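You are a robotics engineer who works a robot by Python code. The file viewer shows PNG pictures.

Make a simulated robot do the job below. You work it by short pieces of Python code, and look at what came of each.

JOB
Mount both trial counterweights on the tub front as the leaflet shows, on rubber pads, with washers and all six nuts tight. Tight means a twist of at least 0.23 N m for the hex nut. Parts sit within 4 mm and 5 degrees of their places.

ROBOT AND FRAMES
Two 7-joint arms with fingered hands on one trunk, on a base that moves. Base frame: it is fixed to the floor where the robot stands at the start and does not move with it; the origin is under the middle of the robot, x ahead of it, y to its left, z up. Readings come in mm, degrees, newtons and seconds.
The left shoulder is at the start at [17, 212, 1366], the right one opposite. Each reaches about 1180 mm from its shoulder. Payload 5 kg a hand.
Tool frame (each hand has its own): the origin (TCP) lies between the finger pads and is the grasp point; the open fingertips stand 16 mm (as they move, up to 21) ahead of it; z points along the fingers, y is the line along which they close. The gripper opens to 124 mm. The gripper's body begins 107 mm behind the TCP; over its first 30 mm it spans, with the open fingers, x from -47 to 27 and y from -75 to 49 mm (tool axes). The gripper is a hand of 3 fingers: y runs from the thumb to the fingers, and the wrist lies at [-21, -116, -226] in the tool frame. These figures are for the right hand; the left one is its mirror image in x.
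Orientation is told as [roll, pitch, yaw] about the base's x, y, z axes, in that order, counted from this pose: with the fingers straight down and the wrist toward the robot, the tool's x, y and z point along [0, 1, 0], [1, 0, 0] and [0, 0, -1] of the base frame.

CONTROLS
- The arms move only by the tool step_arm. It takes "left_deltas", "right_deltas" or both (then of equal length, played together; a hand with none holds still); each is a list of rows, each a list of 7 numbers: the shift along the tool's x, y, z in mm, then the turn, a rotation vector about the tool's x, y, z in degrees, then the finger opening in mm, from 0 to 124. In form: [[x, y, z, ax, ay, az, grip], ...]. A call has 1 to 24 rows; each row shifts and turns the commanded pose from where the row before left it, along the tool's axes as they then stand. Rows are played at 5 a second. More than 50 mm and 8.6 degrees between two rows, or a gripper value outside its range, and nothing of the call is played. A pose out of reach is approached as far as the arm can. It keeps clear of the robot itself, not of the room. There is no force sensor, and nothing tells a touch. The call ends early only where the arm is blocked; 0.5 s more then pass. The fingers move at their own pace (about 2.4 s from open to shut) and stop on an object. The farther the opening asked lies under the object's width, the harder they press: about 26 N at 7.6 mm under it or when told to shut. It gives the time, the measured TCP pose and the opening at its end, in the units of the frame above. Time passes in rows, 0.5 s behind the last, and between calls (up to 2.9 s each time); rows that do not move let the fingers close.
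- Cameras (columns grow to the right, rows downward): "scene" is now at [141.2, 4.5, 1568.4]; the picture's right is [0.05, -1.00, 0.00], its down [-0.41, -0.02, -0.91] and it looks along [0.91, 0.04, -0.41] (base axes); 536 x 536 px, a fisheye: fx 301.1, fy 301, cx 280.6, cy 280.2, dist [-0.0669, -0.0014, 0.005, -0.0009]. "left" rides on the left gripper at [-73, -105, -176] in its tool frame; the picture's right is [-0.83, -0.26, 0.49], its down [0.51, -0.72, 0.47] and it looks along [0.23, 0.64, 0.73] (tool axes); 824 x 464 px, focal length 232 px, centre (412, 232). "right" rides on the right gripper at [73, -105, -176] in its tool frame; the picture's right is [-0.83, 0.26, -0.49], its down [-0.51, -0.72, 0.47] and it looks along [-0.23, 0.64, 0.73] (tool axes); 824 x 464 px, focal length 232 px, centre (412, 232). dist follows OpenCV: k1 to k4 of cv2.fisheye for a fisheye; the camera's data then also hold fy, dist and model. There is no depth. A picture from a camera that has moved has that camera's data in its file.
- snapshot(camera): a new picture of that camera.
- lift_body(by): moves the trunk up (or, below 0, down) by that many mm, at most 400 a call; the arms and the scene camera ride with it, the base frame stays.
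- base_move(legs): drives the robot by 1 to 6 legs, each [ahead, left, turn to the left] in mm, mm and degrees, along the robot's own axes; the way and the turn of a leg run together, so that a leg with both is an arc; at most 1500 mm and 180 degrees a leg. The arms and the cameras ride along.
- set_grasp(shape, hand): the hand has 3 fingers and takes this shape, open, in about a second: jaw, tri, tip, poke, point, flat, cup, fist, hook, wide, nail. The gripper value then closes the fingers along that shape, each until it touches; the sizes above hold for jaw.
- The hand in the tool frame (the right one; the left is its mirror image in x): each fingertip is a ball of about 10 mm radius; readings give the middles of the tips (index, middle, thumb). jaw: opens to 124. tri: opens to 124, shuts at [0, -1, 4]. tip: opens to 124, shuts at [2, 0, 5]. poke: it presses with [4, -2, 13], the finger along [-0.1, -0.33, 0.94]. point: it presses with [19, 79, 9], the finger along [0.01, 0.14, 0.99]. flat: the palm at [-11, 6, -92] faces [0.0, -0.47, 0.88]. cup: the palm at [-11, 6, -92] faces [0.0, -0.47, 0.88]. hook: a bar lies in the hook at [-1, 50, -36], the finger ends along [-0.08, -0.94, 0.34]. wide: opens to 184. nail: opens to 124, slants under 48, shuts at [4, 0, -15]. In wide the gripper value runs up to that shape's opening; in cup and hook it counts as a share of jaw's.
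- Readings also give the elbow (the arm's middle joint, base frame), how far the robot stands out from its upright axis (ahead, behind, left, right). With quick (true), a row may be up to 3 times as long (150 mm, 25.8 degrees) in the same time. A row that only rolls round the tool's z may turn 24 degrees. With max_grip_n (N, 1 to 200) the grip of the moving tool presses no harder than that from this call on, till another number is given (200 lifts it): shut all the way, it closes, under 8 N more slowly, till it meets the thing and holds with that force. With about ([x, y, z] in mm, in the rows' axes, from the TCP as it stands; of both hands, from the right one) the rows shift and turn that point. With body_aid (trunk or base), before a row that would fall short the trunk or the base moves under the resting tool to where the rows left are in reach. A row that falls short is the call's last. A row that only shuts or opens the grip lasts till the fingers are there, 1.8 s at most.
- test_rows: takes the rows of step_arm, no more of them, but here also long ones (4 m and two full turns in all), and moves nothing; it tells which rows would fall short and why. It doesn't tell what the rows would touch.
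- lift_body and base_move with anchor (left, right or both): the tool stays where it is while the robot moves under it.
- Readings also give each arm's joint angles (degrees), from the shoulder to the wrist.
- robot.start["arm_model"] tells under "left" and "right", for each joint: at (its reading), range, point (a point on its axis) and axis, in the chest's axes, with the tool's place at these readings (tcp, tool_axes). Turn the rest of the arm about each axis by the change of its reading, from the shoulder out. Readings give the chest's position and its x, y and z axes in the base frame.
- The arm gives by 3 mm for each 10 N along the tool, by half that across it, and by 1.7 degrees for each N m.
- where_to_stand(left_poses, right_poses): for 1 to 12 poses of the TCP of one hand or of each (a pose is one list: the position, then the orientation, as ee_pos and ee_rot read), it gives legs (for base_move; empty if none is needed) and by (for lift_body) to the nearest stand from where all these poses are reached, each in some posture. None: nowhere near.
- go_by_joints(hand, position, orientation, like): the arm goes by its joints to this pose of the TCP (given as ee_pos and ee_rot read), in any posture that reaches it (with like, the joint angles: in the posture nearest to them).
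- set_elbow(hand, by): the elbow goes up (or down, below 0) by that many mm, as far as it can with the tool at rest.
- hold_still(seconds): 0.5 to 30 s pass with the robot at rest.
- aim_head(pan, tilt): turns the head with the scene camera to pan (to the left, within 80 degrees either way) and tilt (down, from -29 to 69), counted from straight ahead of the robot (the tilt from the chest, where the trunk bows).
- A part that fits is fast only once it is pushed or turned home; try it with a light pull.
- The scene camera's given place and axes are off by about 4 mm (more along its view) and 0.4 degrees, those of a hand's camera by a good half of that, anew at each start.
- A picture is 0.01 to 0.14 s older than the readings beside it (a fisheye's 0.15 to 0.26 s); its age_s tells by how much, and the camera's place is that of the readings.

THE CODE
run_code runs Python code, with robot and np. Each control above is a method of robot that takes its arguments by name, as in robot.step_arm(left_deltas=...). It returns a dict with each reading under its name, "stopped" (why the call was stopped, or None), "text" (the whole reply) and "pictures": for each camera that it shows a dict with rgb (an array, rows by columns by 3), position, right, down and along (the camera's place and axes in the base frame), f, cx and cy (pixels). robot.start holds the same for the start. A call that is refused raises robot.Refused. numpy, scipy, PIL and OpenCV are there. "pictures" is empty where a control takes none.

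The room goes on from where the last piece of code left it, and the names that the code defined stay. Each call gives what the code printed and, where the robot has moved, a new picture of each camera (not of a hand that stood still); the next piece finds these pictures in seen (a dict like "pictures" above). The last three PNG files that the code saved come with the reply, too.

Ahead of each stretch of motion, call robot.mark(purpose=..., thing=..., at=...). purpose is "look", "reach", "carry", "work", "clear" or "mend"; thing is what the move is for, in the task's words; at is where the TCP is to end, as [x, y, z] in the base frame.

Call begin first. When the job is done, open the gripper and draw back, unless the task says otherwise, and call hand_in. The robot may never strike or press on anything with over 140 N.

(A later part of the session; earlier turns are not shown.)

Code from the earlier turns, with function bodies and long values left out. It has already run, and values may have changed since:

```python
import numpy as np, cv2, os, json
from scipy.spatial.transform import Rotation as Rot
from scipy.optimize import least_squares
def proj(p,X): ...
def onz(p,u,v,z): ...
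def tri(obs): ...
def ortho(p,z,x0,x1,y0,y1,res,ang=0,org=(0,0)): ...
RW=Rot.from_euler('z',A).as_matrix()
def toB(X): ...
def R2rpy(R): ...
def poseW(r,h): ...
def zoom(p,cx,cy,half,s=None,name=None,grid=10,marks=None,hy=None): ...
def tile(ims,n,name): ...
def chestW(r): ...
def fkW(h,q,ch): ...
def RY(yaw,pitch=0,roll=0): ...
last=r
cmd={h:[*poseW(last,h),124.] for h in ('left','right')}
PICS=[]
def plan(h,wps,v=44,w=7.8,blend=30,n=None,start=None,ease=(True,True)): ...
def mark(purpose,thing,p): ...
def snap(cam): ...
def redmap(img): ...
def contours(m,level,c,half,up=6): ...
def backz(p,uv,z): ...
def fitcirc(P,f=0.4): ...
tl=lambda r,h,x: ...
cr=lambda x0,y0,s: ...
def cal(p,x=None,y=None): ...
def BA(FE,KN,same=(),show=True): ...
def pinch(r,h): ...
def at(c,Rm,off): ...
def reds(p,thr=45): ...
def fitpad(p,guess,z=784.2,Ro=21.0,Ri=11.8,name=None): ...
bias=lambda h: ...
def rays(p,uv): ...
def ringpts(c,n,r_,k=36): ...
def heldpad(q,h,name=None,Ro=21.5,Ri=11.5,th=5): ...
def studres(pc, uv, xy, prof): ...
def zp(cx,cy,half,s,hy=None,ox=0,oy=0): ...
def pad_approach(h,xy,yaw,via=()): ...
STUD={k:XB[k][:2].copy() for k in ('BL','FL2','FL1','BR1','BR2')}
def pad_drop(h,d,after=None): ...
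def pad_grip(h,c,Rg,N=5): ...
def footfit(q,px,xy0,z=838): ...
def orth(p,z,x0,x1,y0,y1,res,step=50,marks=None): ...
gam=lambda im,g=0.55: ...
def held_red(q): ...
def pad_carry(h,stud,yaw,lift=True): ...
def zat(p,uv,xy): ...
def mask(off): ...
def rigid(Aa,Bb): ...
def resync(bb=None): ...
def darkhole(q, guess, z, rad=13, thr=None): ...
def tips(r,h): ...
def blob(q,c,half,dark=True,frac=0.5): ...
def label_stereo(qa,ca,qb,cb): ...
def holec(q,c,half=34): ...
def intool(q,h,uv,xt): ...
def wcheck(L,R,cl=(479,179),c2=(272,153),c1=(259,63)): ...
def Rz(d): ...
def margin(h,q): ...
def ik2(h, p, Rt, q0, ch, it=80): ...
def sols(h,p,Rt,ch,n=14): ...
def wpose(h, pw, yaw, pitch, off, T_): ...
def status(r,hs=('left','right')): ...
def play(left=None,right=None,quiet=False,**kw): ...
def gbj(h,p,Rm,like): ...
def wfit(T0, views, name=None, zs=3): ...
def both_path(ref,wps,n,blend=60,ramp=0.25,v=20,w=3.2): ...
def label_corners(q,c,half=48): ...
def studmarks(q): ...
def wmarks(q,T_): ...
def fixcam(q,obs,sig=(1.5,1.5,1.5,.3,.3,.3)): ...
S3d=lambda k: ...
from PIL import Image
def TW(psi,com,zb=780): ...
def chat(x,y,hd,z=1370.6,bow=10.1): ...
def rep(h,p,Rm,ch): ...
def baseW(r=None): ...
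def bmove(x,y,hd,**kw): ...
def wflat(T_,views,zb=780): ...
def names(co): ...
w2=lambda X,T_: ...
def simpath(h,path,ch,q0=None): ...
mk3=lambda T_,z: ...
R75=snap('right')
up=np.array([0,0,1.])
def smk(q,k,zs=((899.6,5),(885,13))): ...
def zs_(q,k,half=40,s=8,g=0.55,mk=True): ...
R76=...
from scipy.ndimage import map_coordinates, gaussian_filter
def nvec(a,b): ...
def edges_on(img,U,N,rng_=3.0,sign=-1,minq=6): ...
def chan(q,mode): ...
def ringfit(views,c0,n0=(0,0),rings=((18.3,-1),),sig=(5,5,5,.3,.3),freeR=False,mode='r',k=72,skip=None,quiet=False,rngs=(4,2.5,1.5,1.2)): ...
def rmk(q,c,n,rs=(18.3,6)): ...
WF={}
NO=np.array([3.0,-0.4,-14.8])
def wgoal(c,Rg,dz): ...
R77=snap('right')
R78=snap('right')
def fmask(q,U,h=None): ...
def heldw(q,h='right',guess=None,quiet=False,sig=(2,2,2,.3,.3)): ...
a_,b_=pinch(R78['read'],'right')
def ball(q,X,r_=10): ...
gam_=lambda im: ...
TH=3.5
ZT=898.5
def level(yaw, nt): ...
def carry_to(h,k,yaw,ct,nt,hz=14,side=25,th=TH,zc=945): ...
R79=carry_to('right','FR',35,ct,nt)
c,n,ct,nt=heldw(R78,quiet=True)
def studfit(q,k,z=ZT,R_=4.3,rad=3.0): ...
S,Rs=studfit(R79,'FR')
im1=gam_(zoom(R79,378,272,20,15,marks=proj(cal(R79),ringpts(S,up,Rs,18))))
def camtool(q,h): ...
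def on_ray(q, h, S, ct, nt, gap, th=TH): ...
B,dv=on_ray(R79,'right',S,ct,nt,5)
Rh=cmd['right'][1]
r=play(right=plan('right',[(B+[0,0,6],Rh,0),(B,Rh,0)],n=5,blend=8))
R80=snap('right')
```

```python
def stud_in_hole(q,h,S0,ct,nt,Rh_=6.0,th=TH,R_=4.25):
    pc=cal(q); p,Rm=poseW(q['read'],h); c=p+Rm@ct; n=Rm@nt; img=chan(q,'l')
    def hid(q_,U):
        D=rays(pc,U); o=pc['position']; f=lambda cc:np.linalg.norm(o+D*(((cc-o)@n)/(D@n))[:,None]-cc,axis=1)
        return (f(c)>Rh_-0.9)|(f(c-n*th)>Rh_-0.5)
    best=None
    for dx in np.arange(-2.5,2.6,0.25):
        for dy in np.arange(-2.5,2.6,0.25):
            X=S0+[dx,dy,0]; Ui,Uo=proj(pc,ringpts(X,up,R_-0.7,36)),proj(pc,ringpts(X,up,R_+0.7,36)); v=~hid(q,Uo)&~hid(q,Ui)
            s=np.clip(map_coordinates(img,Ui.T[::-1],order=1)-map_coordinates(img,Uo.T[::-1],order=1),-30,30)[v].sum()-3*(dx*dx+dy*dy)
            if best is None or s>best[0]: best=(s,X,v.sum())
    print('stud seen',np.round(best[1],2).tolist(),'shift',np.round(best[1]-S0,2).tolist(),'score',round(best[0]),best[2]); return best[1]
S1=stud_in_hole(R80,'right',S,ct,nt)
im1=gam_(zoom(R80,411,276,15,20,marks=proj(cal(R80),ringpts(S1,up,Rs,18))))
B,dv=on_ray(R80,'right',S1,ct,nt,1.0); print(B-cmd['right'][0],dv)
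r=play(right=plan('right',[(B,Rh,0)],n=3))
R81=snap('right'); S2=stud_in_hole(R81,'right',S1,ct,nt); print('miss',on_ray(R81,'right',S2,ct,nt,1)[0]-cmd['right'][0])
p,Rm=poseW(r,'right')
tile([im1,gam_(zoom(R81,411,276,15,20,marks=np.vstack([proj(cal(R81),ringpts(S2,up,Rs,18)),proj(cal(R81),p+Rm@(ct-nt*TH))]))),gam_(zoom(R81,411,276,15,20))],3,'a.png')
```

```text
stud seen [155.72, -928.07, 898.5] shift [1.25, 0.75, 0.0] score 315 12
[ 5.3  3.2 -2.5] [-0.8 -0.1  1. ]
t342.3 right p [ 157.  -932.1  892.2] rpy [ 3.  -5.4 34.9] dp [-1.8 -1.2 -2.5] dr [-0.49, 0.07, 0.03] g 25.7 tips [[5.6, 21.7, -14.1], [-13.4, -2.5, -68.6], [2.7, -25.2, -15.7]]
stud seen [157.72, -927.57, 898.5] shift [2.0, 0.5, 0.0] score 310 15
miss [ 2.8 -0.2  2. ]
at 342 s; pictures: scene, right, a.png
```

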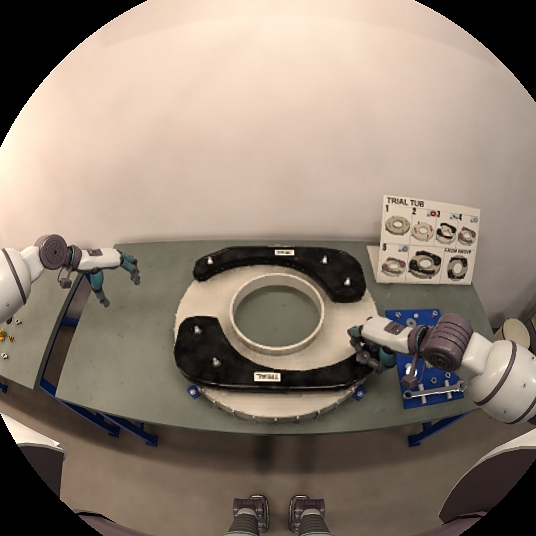

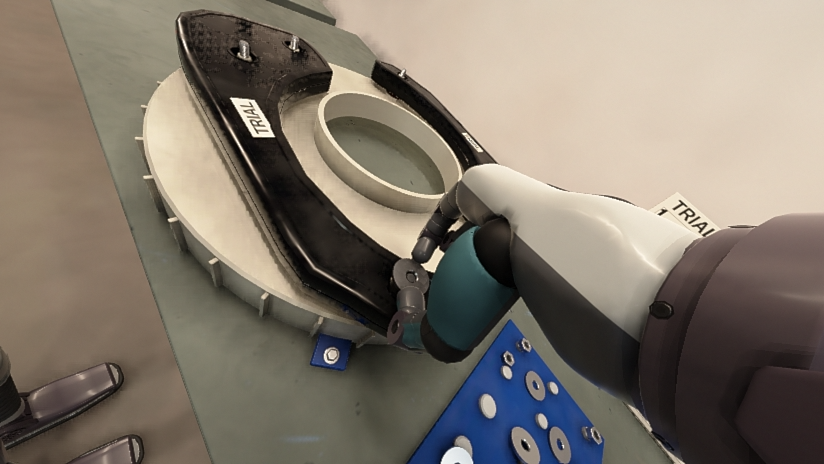

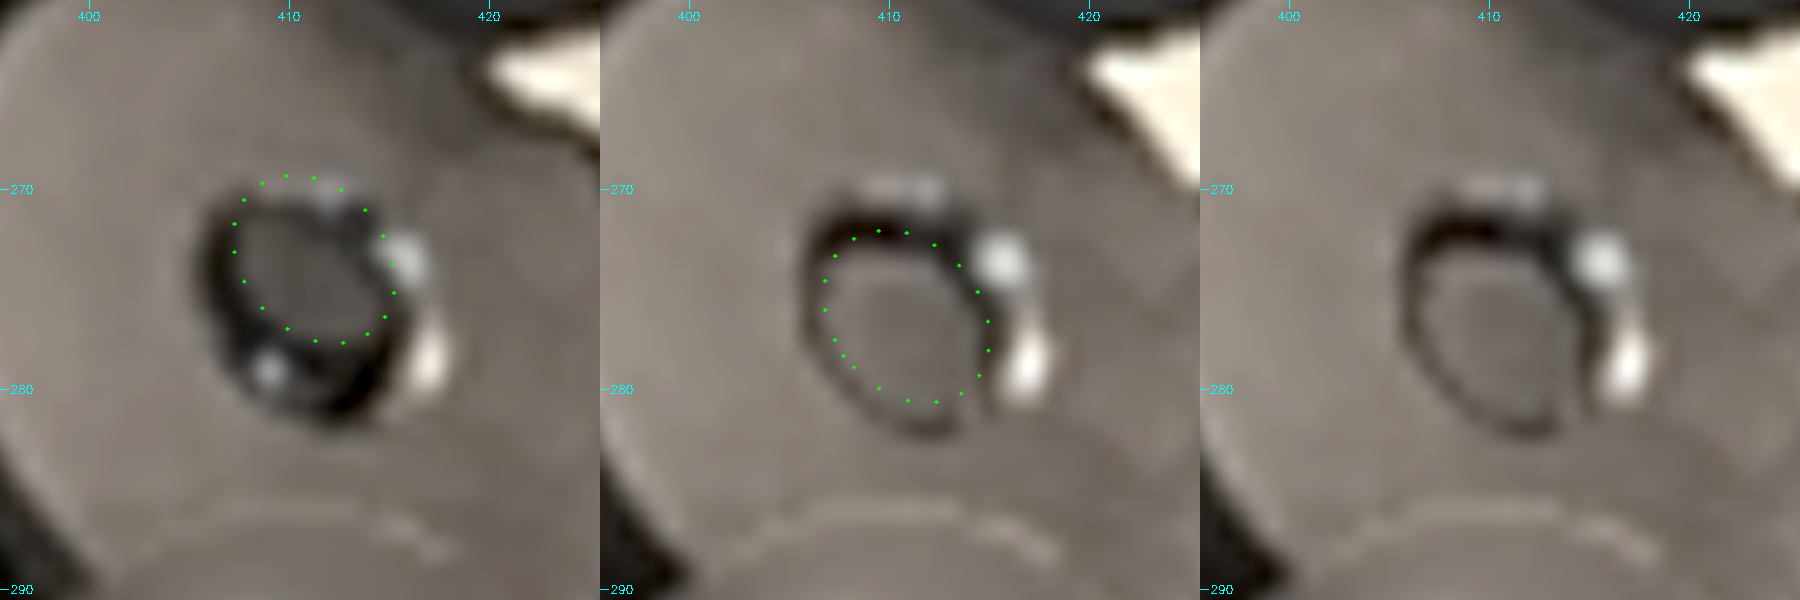

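```python
p,Rm=poseW(last,'right'); print(proj(cal(R81),p+Rm@ct),proj(cal(R81),p+Rm@(ct-nt*TH)),p+Rm@(ct-nt*TH),nt)
p0=cmd['right'][0].copy()
r=play(right=plan('right',[(p0+[0.3,0,-8.5],Rh,0)],n=4))
R82=snap('right'); p,Rm=poseW(r,'right'); print('underside',p+Rm@(ct-nt*TH),pinch(r,'right'))
tile([gam_(zoom(R81,411,276,30,12)),gam_(zoom(R82,411,276,30,12))],2,'a.png')
```

```text
[409.5 276.6] [407.7 278.3] [ 154.2 -927.5  897.5] [ 0.1  0.1 -1. ]
t343.3 right p [ 156.2 -931.8  885.1] rpy [ 3.  -5.4 34.9] dp [-2.9 -0.9 -1.1] dr [-0.49, 0.07, 0.03] g 25.7 tips [[5.6, 21.7, -14.1], [-13.4, -2.5, -68.6], [2.7, -25.2, -15.7]]
underside [ 153.4 -927.2  890.4] (array([ 170. , -916.3,  901.5]), array([ 133.3, -945.5,  898.5]))
at 343 s; pictures: scene, right, a.png
```

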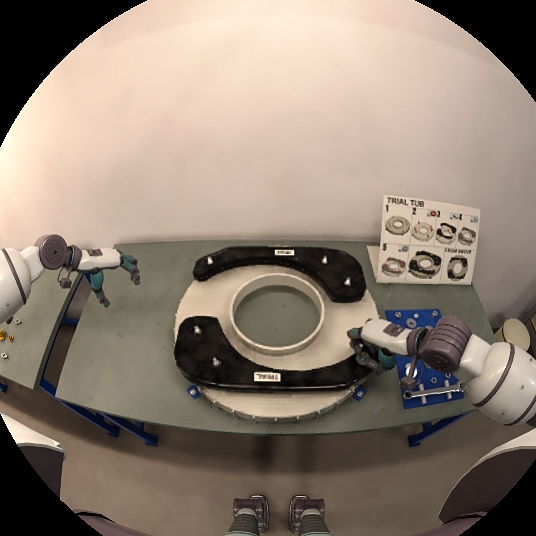

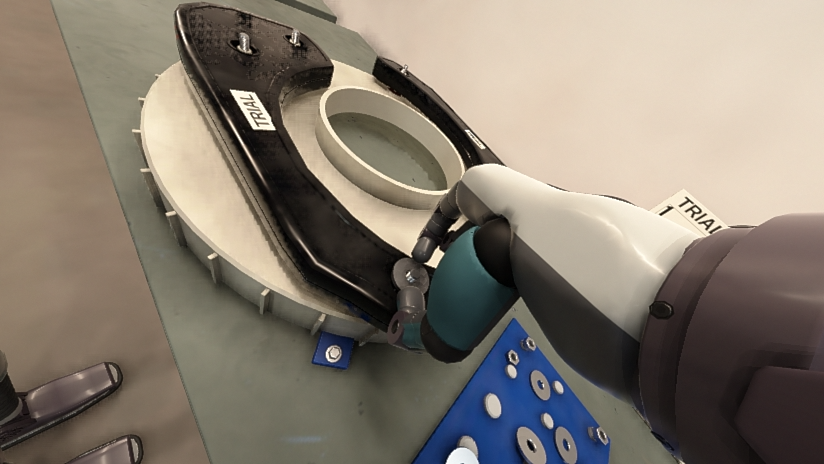

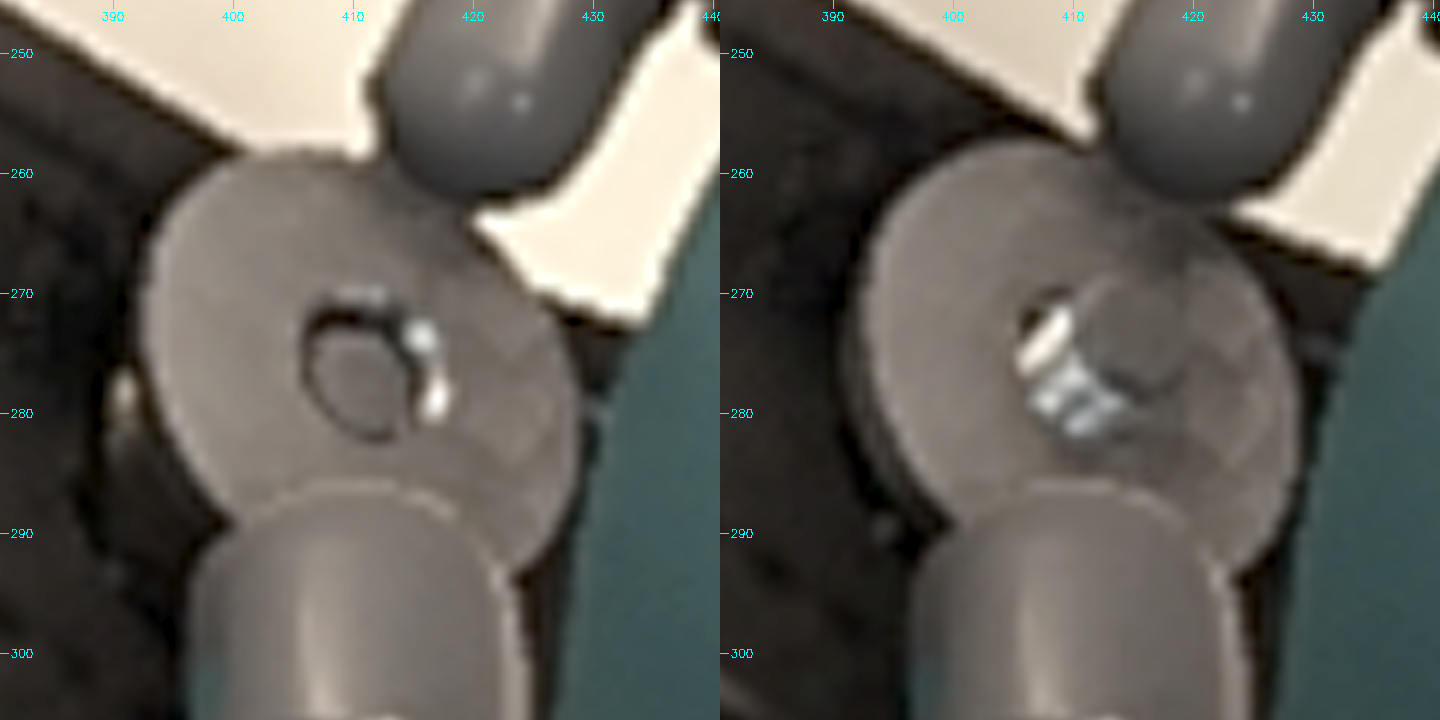

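```python
p0=cmd['right'][0].copy()
r=play(right=[[p0+[0.5,0,-3],Rh,0],[p0+[0.5,0,-3],Rh,46]],quiet=True)
R83=snap('right')
def go_washer(key,yaw,Rg=None,hz=24,g=48,h='right',thing='washer',c=None):
    Rg=RY(yaw,-1) if Rg is None else Rg; c=WF[key][0] if c is None else c; gl=wgoal(c,Rg,hz); p0,R_0=cmd[h][0].copy(),cmd[h][1]
    mark('reach',thing,wgoal(c,Rg,3))
    d=gl-p0; d[2]=0; L=np.linalg.norm(d); d/=L
    mid=lambda t:R_0@Rot.from_rotvec(Rot.from_matrix(R_0.T@Rg).as_rotvec()*t).as_matrix()
    path=plan(h,[(np.r_[p0[:2],935],mid(.03),g),(np.r_[(gl-d*min(70,L*.25))[:2],925],mid(.85),g),(gl-Rg[:,2]*35,Rg,g),(gl,Rg,g)],v=44,blend=50)
    r=play(**{h:path}); return snap(h),Rg
R84,Rg=go_washer('W5',40)
c5,n5,_=ringfit([R84],WF['W5'][0],sig=(5,5,0.4,.05,.05),rings=((18.2,-1),),skip=fmask)
tile([gam_(zoom(R83,411,276,35,10)),gam_(zoom(R84,405,283,35,10,marks=rmk(R84,c5,n5)))],2,'a.png')
for q in (R76,R77,R78,R79,R80,R81,R82,R83,R84):
    p,Rm=poseW(q['read'],'right'); print(np.round((q['position']-p)@Rm,2).tolist(),np.round(q['along']@Rm,4).tolist(),np.round(q['right']@Rm,4).tolist(),q.get('age_s'))
```

```text
t347.3 right p [  173.3 -1174.5   807.1] rpy [-0.1 -0.8 40.1] dp [-1.3 -0.5 -0.9] dr [-0.21, 0.09, 0.1] g 47.2 tips [[3.5, 33.3, -13.6], [-13.1, -4.7, -57.1], [3.2, -35.3, -16.6]]
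c [171.14, -1171.21, 798.82] tilt 0.9 toward -62 R [18.2] inl 59 / 59 med 0.06
[72.45, -105.31, -174.7] [-0.2328, 0.6407, 0.7317] [-0.8293, 0.2621, -0.4935] 0.036
[72.59, -104.96, -176.25] [-0.2306, 0.6401, 0.7328] [-0.8324, 0.2603, -0.4894] 0.046
[72.84, -103.59, -175.34] [-0.2305, 0.6395, 0.7335] [-0.8314, 0.262, -0.4899] 0.041
[72.63, -105.72, -174.28] [-0.2306, 0.6413, 0.7319] [-0.8285, 0.265, -0.4932] 0.025
[74.25, -104.52, -175.8] [-0.2309, 0.6395, 0.7332] [-0.8295, 0.2645, -0.492] 0.048
[72.54, -103.98, -178.04] [-0.2305, 0.6409, 0.7321] [-0.8306, 0.2623, -0.491] 0.053
[71.71, -105.26, -174.88] [-0.2318, 0.6416, 0.7312] [-0.8303, 0.2613, -0.4923] 0.024
[73.26, -104.47, -174.4] [-0.2348, 0.641, 0.7307] [-0.8286, 0.2611, -0.4952] 0.03
[72.97, -106.19, -176.63] [-0.2299, 0.6437, 0.7299] [-0.8304, 0.2614, -0.492] 0.023
at 347 s; pictures: scene, right, a.png
```

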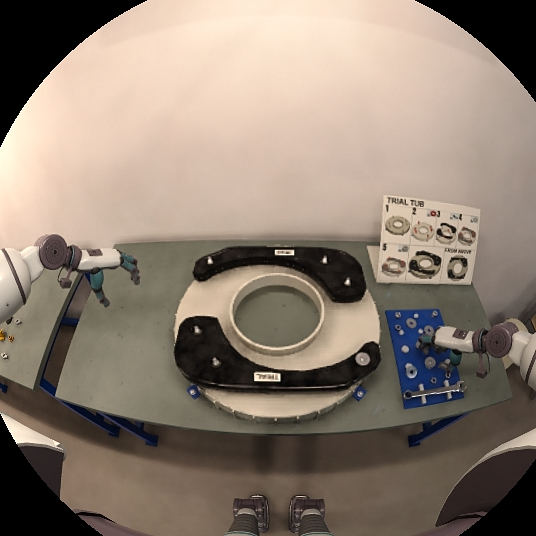

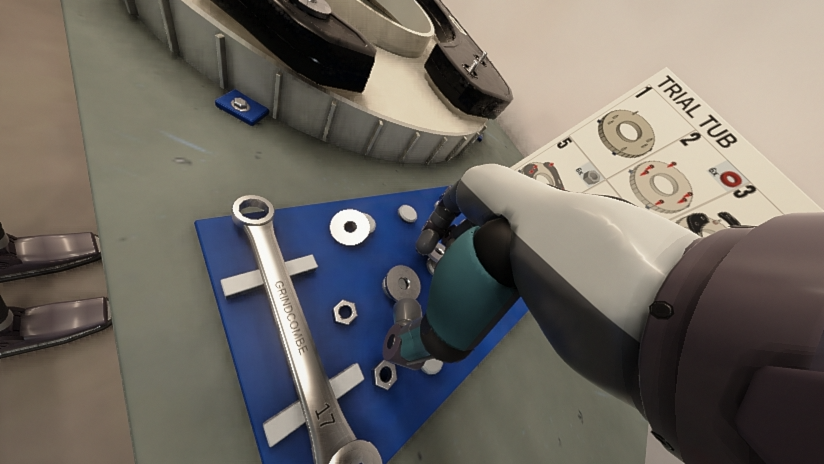

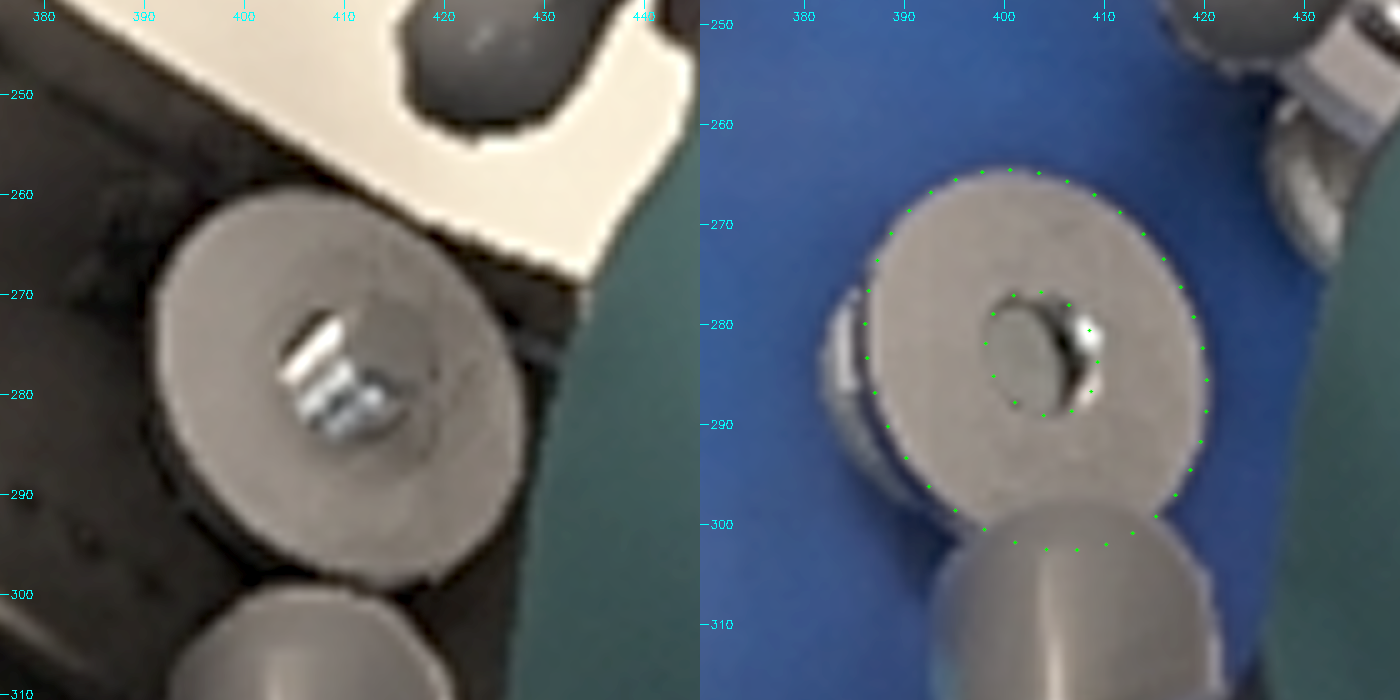

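```python
def patchshift(qa,qb,X,half=22,res=0.5):
    f=lambda q:cv2.cvtColor(ortho(cal(q),X[2],X[0]-half,X[0]+half,X[1]-half,X[1]+half,res),cv2.COLOR_RGB2GRAY).astype(np.float32)
    W_=np.eye(2,3,dtype=np.float32); cc,W_=cv2.findTransformECC(f(qa),f(qb),W_,cv2.MOTION_TRANSLATION,(3,100,1e-5),None,5)
    return np.array([-W_[1,2]*res,-W_[0,2]*res,0]),cc
LM=[np.array(x,float) for x in ([97.,-939,790],[*WF['W4'][0]],[226.8,-1099.4,794],[*WF['W1'][0]],[113,-712,882],[113,-735,882],[*STUD['FL1'],888])]
def vo(qa,qb,LM=LM):
    obs=[]
    for X in LM:
        u=proj(cal(qb),X)
        if not(20<u[0]<800 and 20<u[1]<445): continue
        try: d,cc=patchshift(qa,qb,X)
        except cv2.error: continue
        if cc>0.9: obs.append((X,proj(cal(qb),X+d)))
    def res(y):
        q=cal(qb,None,np.r_[y[:3],y[3:]]); return np.r_[np.concatenate([(proj(q,X)-u)/0.15 for X,u in obs]),y[:3]/3,y[3:]/0.15]
    s=least_squares(res,np.zeros(6),loss='soft_l1'); pb=cal(qb,None,s.x)
    return pb['position']-cal(qa)['position'],len(obs),np.abs(s.fun[:-6]).mean()*.15
cm={79:np.array([171.8,-954.1,908.])-[-0.3,0.1,0.9],80:np.array([152.4,-936.,896.7])-[-1.1,-1.8,-0.6],81:np.array([157.,-932.1,892.2])-[-1.8,-1.2,-2.5],82:np.array([156.2,-931.8,885.1])-[-2.9,-0.9,-1.1]}; cm[83]=cm[82]+[0.5,0,-3]
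for a,b in ((79,80),(80,81),(81,82),(82,83)):
    qa,qb=globals()[f'R{a}'],globals()[f'R{b}']; d,n_,e=vo(qa,qb)
    print(a,b,'seen',np.round(d,2).tolist(),n_,round(e,2),'| cmd',np.round(cm[b]-cm[a],1).tolist(),'| tcp',np.round(poseW(qb['read'],'right')[0]-poseW(qa['read'],'right')[0],1).tolist(),'| cam',np.round(qb['position']-qa['position'],1).tolist(),
      '| fk',np.round(fkW('right',qb['read']['right_joint angles'],chestW(qb['read']))[0]-fkW('right',qa['read']['right_joint angles'],chestW(qa['read']))[0],1).tolist())
```

```text
79 80 seen [-20.17, 19.24, -10.54] 6 0.17 | cmd [-18.6, 20.0, -9.8] | tcp [-19.4, 18.1, -11.3] | cam [-19.7, 19.7, -9.8] | fk [-19.4, 18.4, -10.3]
80 81 seen [5.29, 2.89, -2.89] 6 0.05 | cmd [5.3, 3.3, -2.6] | tcp [4.5, 3.9, -4.5] | cam [6.1, 2.5, -2.1] | fk [6.0, 2.4, -2.7]
81 82 seen [-0.59, -0.27, -9.15] 6 0.03 | cmd [0.3, 0.0, -8.5] | tcp [-0.8, 0.3, -7.1] | cam [-1.2, -0.8, -10.4] | fk [-0.3, 0.4, -8.9]
82 83 seen [1.69, 1.11, -0.02] 6 0.03 | cmd [0.5, 0.0, -3.0] | tcp [1.7, -0.4, 0.6] | cam [2.2, 1.1, 0.8] | fk [1.3, 0.3, -0.4]
at 347 s; pictures: none, as the robot has not moved
```

```python
MOUNT={}
for h in ('left','right'):
    Pp=[];Rr_=[]
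    for q in PICS:
        if q['cam']==h and q.get('read') and h+'_ee_pos' in q['read']:
            p,Rm=poseW(q['read'],h); v=(q['position']-p)@Rm
            if np.linalg.norm(v-[73*(1 if h=='right' else -1),-105,-176])<5: Pp.append(v); Rr_.append(Rm.T@np.stack([q['right'],q['down'],q['along']],1))
    MOUNT[h]=(np.mean(Pp,0),Rot.from_matrix(Rr_).mean().as_matrix()); print(h,len(Pp),MOUNT[h][0],np.std(Pp,0).round(2))
def fuse(q):
    h=q['cam']; p1,R1=poseW(q['read'],h); M=np.stack([q['right'],q['down'],q['along']],1); R2=Rot.from_matrix(M).as_matrix()@MOUNT[h][1].T
    Rm=Rot.from_matrix([R1,R2]).mean().as_matrix(); p=(p1+q['position']-R2@MOUNT[h][0])/2
    o=dict(q); o['read']=dict(q['read']); o['read'][h+'_ee_pos']=toB(p); o['read'][h+'_ee_rot']=R2rpy(RW@Rm)
    o['position']=p+Rm@MOUNT[h][0]; o['right'],o['down'],o['along']=(Rm@MOUNT[h][1]).T; o['cmd']=[np.array(x).copy() for x in cmd[h]]; return o
snapf=lambda h:fuse(snap(h))
def fbias(q): return poseW(q['read'],q['cam'])[0]-q['cmd'][0]
def on_ray(q,h,S,ct,nt,gap,th=TH):
    p,Rm=poseW(q['read'],h); hb=ct-nt*th; d=Rm@(camtool(q,h)-hb); d/=d[2]
    return q['cmd'][0]+(S+d*gap-(p+Rm@hb)),d
def grab(q,c,Rg,dz,k,h='right',N=5,g=48,thing='washer'):
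    gl=wgoal(c,Rg,dz)-fbias(q)
    r=play(**{h:plan(h,[(gl,Rg,g)],n=4)+[[gl,Rg,0]]},max_grip_n=N,quiet=True); print('shut',r[h+'_grip_width'],pinch(r,h))
    mark('carry',thing,at([*STUD[k],897],Rg,NO))
    r=play(**{h:[[gl+[0,0,z],Rg,0] for z in (4,12,20,28)]},quiet=True); print('lifted',r[h+'_grip_width'])
    return snapf(h)
R84=fuse(R84); c5,n5,_=ringfit([R84],WF['W5'][0],sig=(5,5,0.4,.05,.05),rings=((18.2,-1),),skip=fmask)
R85=grab(R84,c5,Rg,3,'BR2')
c,n,ct,nt=heldw(R85)
Image.fromarray(gam_(zoom(R85,414,277,35,12,marks=rmk(R85,c,n)))).save('a.png')
```

```text
left 69 [ -73.  -104.5 -175.7] [0.8 1.  0.8]
right 68 [  72.8 -104.6 -175.8] [0.8 0.9 1. ]
c [171.28, -1171.18, 798.79] tilt 1.0 toward -44 R [18.2] inl 60 / 60 med 0.06
shut 27.6 (array([  187.7, -1157. ,   804.8]), array([  151.4, -1189.1,   806.1]))
lifted 27.2
inl 31 / 35 c [170.37, -1170.25, 827.08] in tool [5.23, -0.68, -12.95] normal [3.2, 5.8] from pinch [2.3, 0.8, 2.9]
at 351 s; pictures: scene, right, a.png
```

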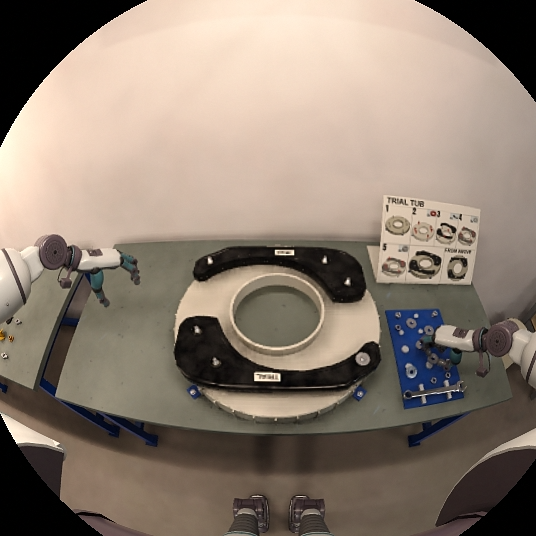

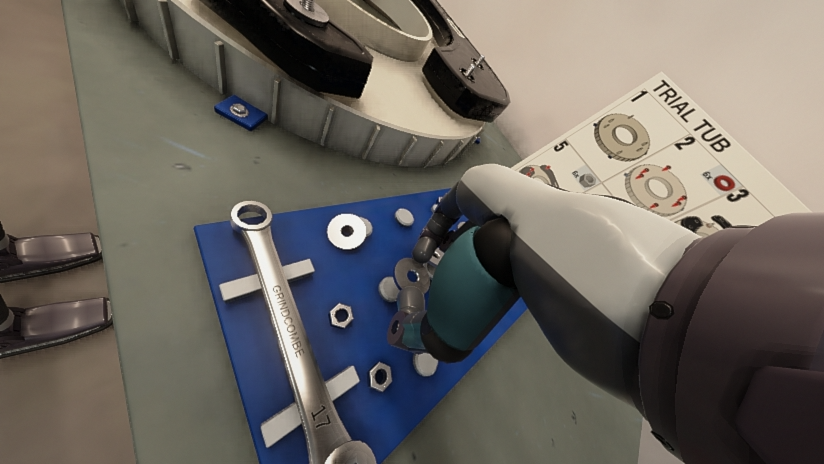

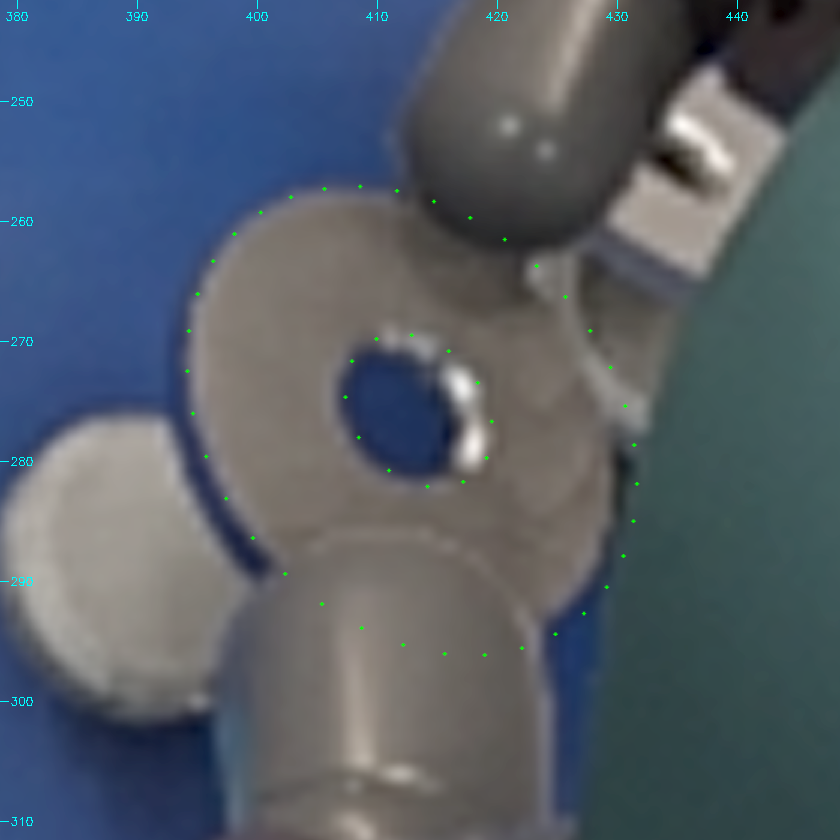

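```python
def edges_first(rgb,U,N,rin=3.5,rout=3.0,thr=13):
    s=np.arange(-rin,rout+1.01,0.125); P=U[:,None,:]+N[:,None,:]*s[None,:,None]
    pr=np.stack([map_coordinates(rgb[...,c].astype(float),[P[...,1],P[...,0]],order=3,mode='nearest',prefilter=False) for c in range(3)],-1)
    ref=pr[:,:8].mean(1,keepdims=True); dev=np.abs(pr-ref).max(-1); g=np.zeros(dev.shape); g[:,4:-4]=np.linalg.norm(pr[:,8:]-pr[:,:-8],axis=-1)
    out=np.zeros(len(U)); ok=np.zeros(len(U),bool)
    for j in range(len(U)):
        w=np.nonzero(dev[j]>thr)[0]
        if len(w)==0 or w[0]<8: continue
        a_,b_=max(w[0]-4,0),min(w[0]+13,len(s)-4); 
        if b_<=a_: continue
        i=a_+g[j,a_:b_].argmax(); out[j]=s[i]; ok[j]=g[j,i]>12
    return U+N*out[:,None],ok
def fmask(q,U,h=None):
    h=h or q['cam']; pc=cal(q); a_,b_=pinch(q['read'],h); Rm=poseW(q['read'],h)[1]; m=np.zeros(len(U),bool)
    for c,sg,r_ in ((a_,1,10.3),(b_,-1,11.5)):
        for t in (0,6,12,18):
            X=c+t*(0.75*sg*Rm[:,1]-0.66*Rm[:,2]); u=proj(pc,X)+([0.5,-2] if h=='right' else 0); m|=np.linalg.norm(U-u,axis=1)<(r_+1.0)*232/((X-pc['position'])@pc['along'])
    uu=U[:,0] if h=='right' else 824-U[:,0]
    return m|(uu>np.interp(U[:,1],[250,265,280,290,300,320],[443,436,430.5,428.5,427,425]))
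def heldw(q,h='right',guess=None,quiet=False,Ro=18.2,Ri=5.9):
    p,Rm=poseW(q['read'],h); pc=cal(q); k=72
    x0=np.array([4.5,0.8,-8.5,0,0.]) if guess is None else np.r_[guess[0],-guess[1][:2]/guess[1][2]]
    sig=np.array([2.5,1.5,1.5,.25,.15]) if guess is None else np.array([1,1,1,.08,.08])
    geo=lambda x:(p+Rm@x[:3],Rm@(np.array([x[3],x[4],-1])/np.linalg.norm([x[3],x[4],1])))
    def pts(x,r_):
        U=proj(pc,ringpts(*geo(x),r_,k)); T_=np.roll(U,-1,0)-np.roll(U,1,0); N=np.c_[T_[:,1],-T_[:,0]]; N/=np.linalg.norm(N,axis=1)[:,None]
        return U,N*np.sign(((U-U.mean(0))*N).sum(1))[:,None]
    x=x0.copy()
    for rin,rout in ((5.5,5),(4,3),(3,2),(3,2)):
        U,N=pts(x,Ro); P,ok=edges_first(q['rgb'],U,N,rin,rout); ok&=~fmask(q,U)&~fmask(q,U-N*rin)
        U2,N2=pts(x,Ri); c,n=geo(x); dn=proj(pc,c-n)-proj(pc,c); dn/=np.linalg.norm(dn)
        P2,ok2=edges_first(q['rgb'],U2,-N2,min(rin,4),rout); ok2&=(N2@dn>0.15)&~fmask(q,U2+N2*3.5)
        E=lambda x:np.r_[((pts(x,Ro)[0]-P)*N).sum(1)[ok],0.7*((pts(x,Ri)[0]-P2)*N2).sum(1)[ok2]]
        def res(x): e=E(x); return np.r_[np.sign(e)*np.sqrt(np.log1p((e/(0.35 if rin<4 else 0.8))**2))*0.5,(x-x0)/sig]
        x=least_squares(res,x).x
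    c,n=geo(x); e=E(x)
    if not quiet: print('inl',(abs(e)<0.4).sum(),'/',len(e),'in tool',np.round(x[:3],2).tolist(),'normal',np.round(np.degrees(n@Rm)[:2],1).tolist(),'px',np.round(proj(pc,c),1).tolist())
    return c,n,x[:3].copy(),n@Rm
ims=[]
for q in (R78,R79,R80,R81):
    q=fuse(q); c,n,_,_=heldw(q); ims.append(gam_(zoom(q,412,277,25,12,marks=rmk(q,c,n))))
c,n,ct,nt=heldw(R85); ims.append(gam_(zoom(R85,412,277,25,12,marks=rmk(R85,c,n))))
tile(ims,3,'a.png')
```

```text
inl 69 / 71 in tool [5.19, 1.08, -8.26] normal [3.5, 4.7] px [411.4, 275.7]
inl 64 / 70 in tool [5.13, 1.01, -7.99] normal [2.5, 6.2] px [411.2, 275.9]
inl 65 / 71 in tool [5.32, 1.03, -8.26] normal [2.8, 4.9] px [411.2, 275.7]
inl 65 / 67 in tool [5.33, 0.65, -8.46] normal [1.3, 5.2] px [411.2, 276.0]
inl 62 / 66 in tool [4.33, 1.35, -8.73] normal [-0.8, 4.8] px [412.5, 275.8]
at 351 s; pictures: a.png
```

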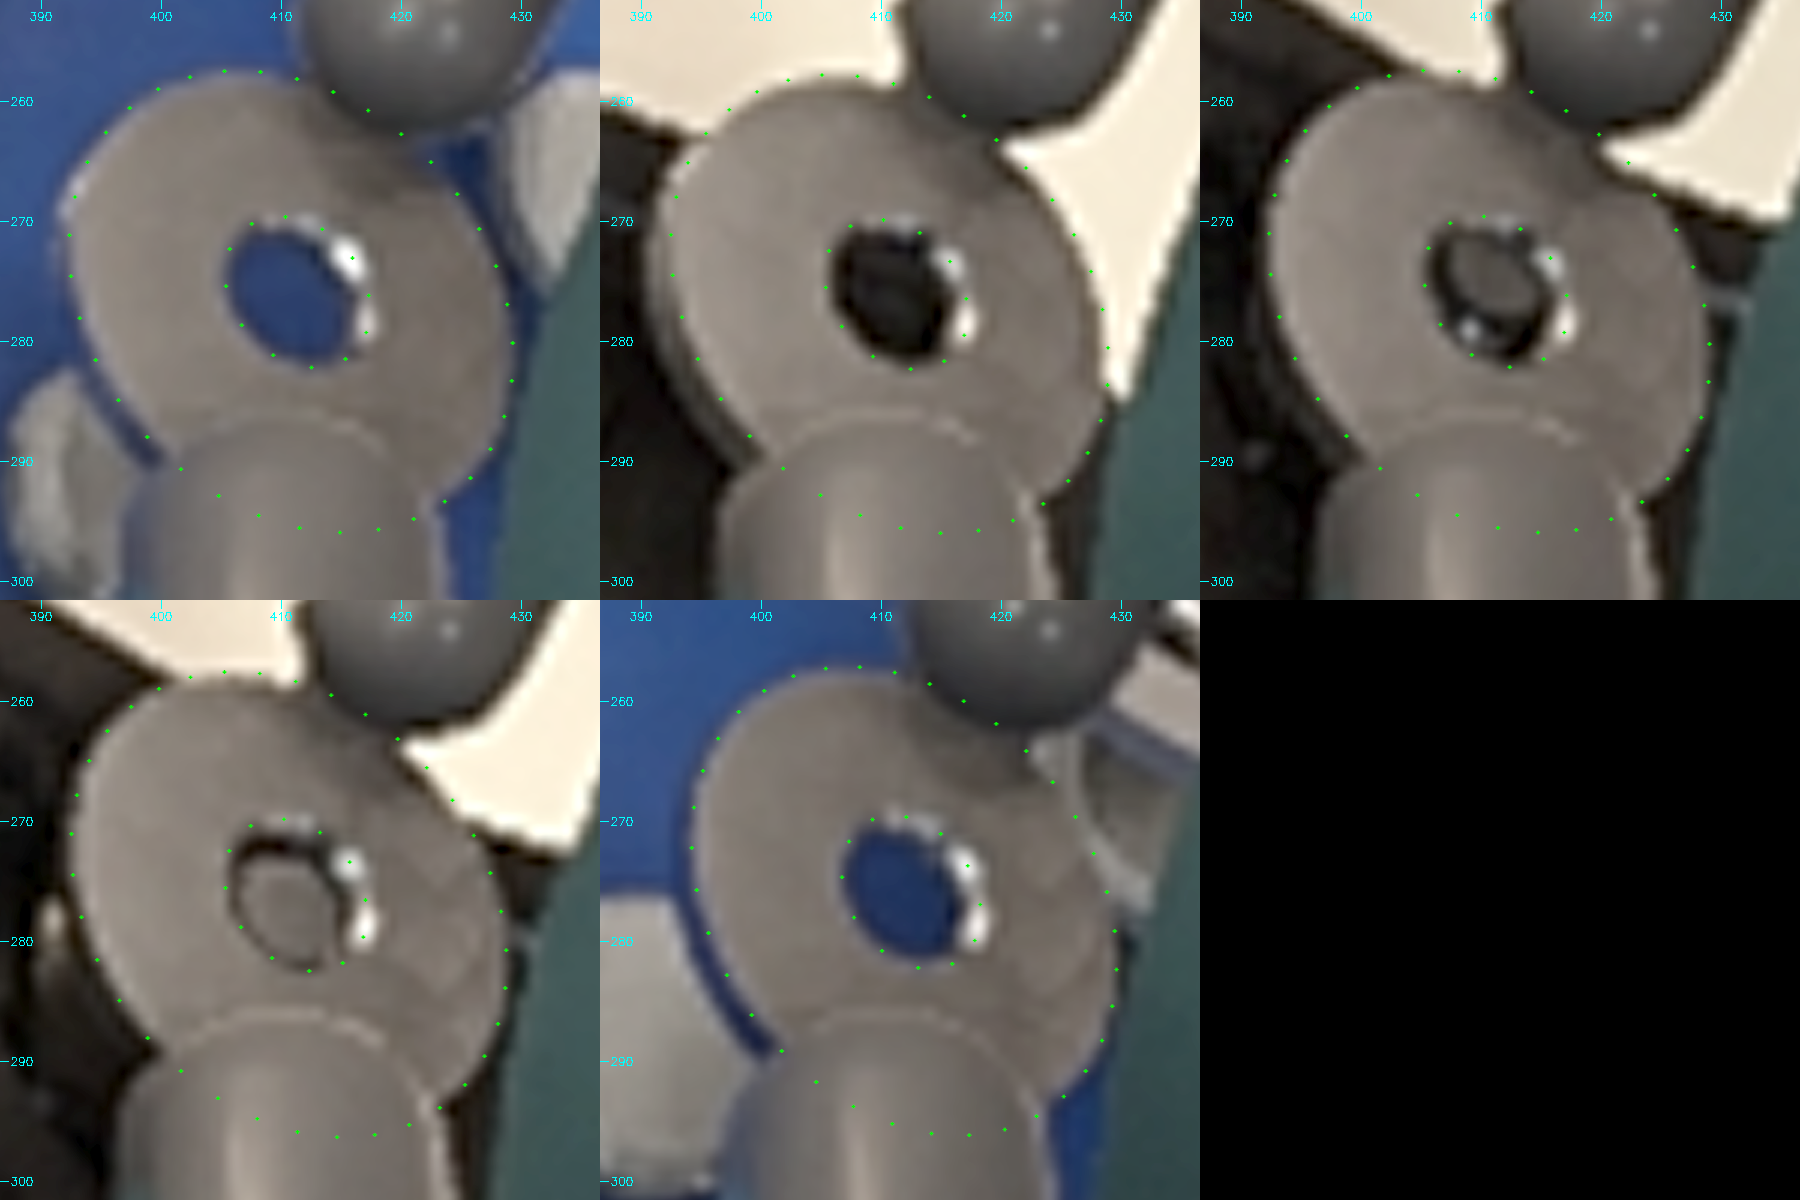

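```python
TH=3.0; ZT=899.3
STUD['BR1']=np.array([494.5,-864.2]); STUD['BR2']=np.array([406.,-925.]); STUD['BL']=np.array([488.,-510.]); STUD['FR']=np.array([154.5,-929.])
q=fuse(R83); cw,nw,_=ringfit([q],[154.5,-928.5,888],rings=((18.2,-1),),sig=(3,3,3,.05,.05),skip=fmask); print('rest washer',cw,'stud top by axis',[onz(cal(q),414.2,274.6,z).round(1).tolist() for z in (896,898,900)])
def carry_to(h,k,yaw,ct,nt,hz=11,side=23,th=TH,zc=945):
    Rh=level(yaw,nt); sx=1 if h=='right' else -1
    u=Rh[:,0]*sx; u[2]=0; u/=np.linalg.norm(u)
    A_=at(np.r_[STUD[k],ZT+hz+th]-side*u,Rh,ct)-np.array([-0.8,-0.8,0]); p0,R_0=cmd[h][0].copy(),cmd[h][1]
    d=A_-p0; d[2]=0; L=np.linalg.norm(d); d/=L
    mid=lambda t:R_0@Rot.from_rotvec(Rot.from_matrix(R_0.T@Rh).as_rotvec()*t).as_matrix()
    path=plan(h,[(np.r_[(p0+d*min(45,L*.2))[:2],zc-15],mid(.15),0),(A_-d*min(60,L*.25)+[0,0,zc-A_[2]-10],mid(.9),0),(A_,Rh,0)],v=42,blend=55)
    r=play(**{h:path},quiet=True); q=snapf(h); print('t',r['t'],'g',r[h+'_grip_width'],'bias',fbias(q)); return q
def line_up(qA,k,ct,nt,gap=1.5,h='right'):
    c,n,ct,nt=heldw(qA,h,guess=(ct,nt)); S,Rs=studfit(qA,k,z=ZT,rad=3.5)
    im1=gam_(zoom(qA,396,275,40,7,marks=np.vstack([rmk(qA,c,n),proj(cal(qA),ringpts(S,up,Rs,12))])))
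    assert 3.8<Rs<4.7
    B,dv=on_ray(qA,h,S,ct,nt,gap); Rh=cmd[h][1]
    r=play(**{h:plan(h,[(B+dv*5,Rh,0),(B,Rh,0)],n=6,blend=6)},quiet=True)
    qB=snapf(h); S_=S+fbias(qB)-fbias(qA); S1=stud_in_hole(qB,h,S_,ct,nt,th=TH); miss=on_ray(qB,h,S1,ct,nt,gap)[0]-cmd[h][0]; miss-=dv*miss[2]; print('miss',miss)
    p,Rm=poseW(qB['read'],h)
    tile([im1,gam_(zoom(qB,412,276,14,20,marks=np.vstack([proj(cal(qB),ringpts(S1,up,Rs,18)),proj(cal(qB),p+Rm@(ct-nt*TH))]))),gam_(zoom(qB,412,276,14,20))],3,'a.png')
    return ct,nt,dv,miss,qB
R86=carry_to('right','BR2',35,ct,nt)
ct,nt,dv,miss,R87=line_up(R86,'BR2',ct,nt)
```

```text
c [154.33, -929.24, 891.9] tilt 0.3 toward 176 R [18.2] inl 72 / 72 med 0.07
rest washer [ 154.3 -929.2  891.9] stud top by axis [[157.1, -928.9, 896.0], [155.5, -929.2, 898.0], [153.8, -929.4, 900.0]]
t 353.7 g 26.3 bias [-1.2 -0.9 -1.2]
inl 63 / 66 in tool [4.61, 1.33, -8.44] normal [-0.7, 6.2] px [412.1, 275.7]
c [407.85, -923.73, 899.3] tilt 0.0 toward 48 R [4.27] inl 27 / 29 med 0.11
stud seen [408.14, -923.71, 899.01] shift [0.0, 0.5, 0.0] score 440 16
miss [0.  0.5 0. ]
at 355 s; pictures: scene, right, a.png
```

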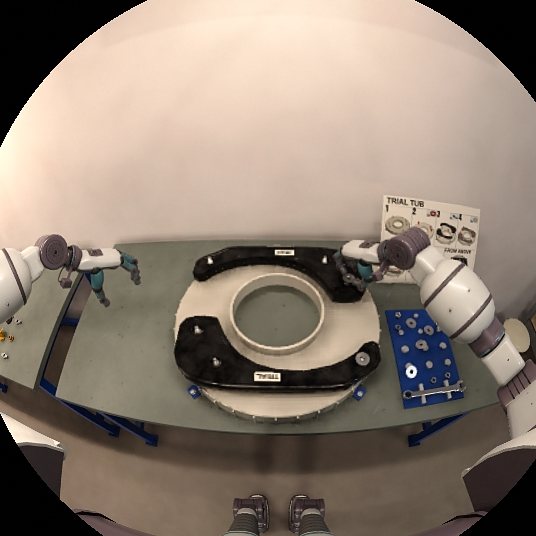

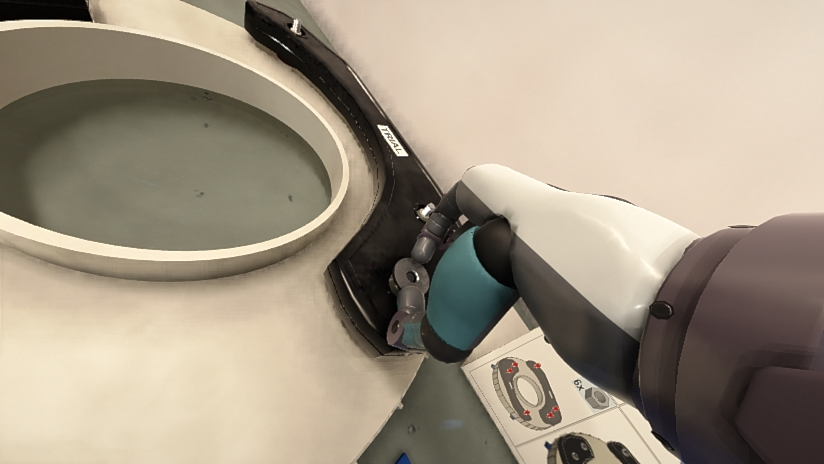

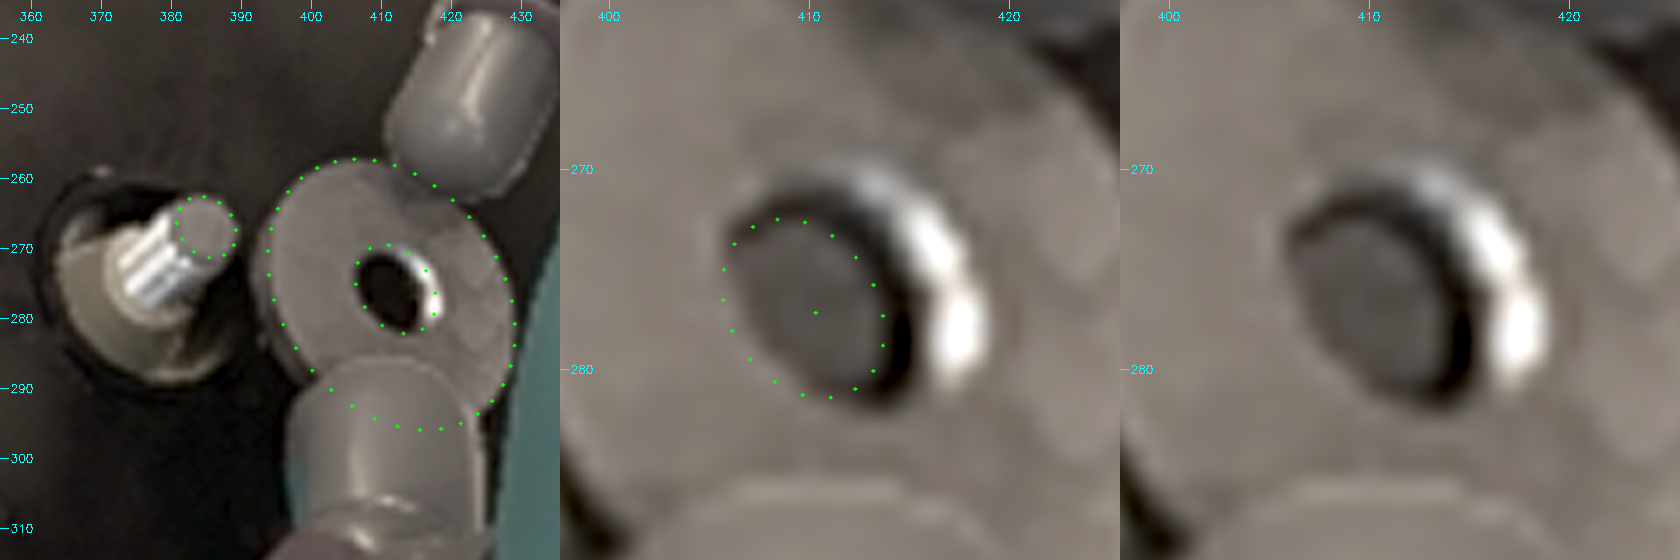

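```python
def thread(ct,nt,dv,miss,gap=1.5,depth=10.0,h='right'):
    p0,Rh=cmd[h][0].copy(),cmd[h][1]; p1=p0+miss-dv*(gap+0.3); p2=p1+[0,0,-(depth-0.3)]
    r=play(**{h:[[p0+(p1-p0)*0.6,Rh,0],[p1,Rh,0]]+[[p1+(p2-p1)*f,Rh,0] for f in (0.25,0.55,0.85,1)]},quiet=True)
    q=snapf(h); c,n,ct2,nt2=heldw(q,h,guess=(ct,nt)); p,Rm=poseW(q['read'],h)
    print('moved in the pinch',ct2-ct,'tilt change',np.degrees(nt2-nt)[:2],'underside',c-n*TH,'bias',fbias(q),'g',r[h+'_grip_width'])
    return q,np.linalg.norm(ct2-ct)<1.5 and np.abs(np.degrees(nt2-nt)).max()<7
def letgo(h='right',g=46):
    r=play(**{h:[[cmd[h][0],cmd[h][1],g]]},quiet=True); return snapf(h)
R88,ok=thread(ct,nt,dv,miss)
Image.fromarray(gam_(zoom(R88,412,276,30,12))).save('a.png'); print(ok)
```

```text
inl 63 / 69 in tool [4.23, 0.55, -8.07] normal [0.6, 4.1] px [412.0, 276.8]
moved in the pinch [-0.4 -0.8  0.4] tilt change [ 1.3 -2.1] underside [ 407.7 -924.3  889.1] bias [-1.3 -1.3 -1.5] g 26.7
True
at 357 s; pictures: scene, right, a.png
```

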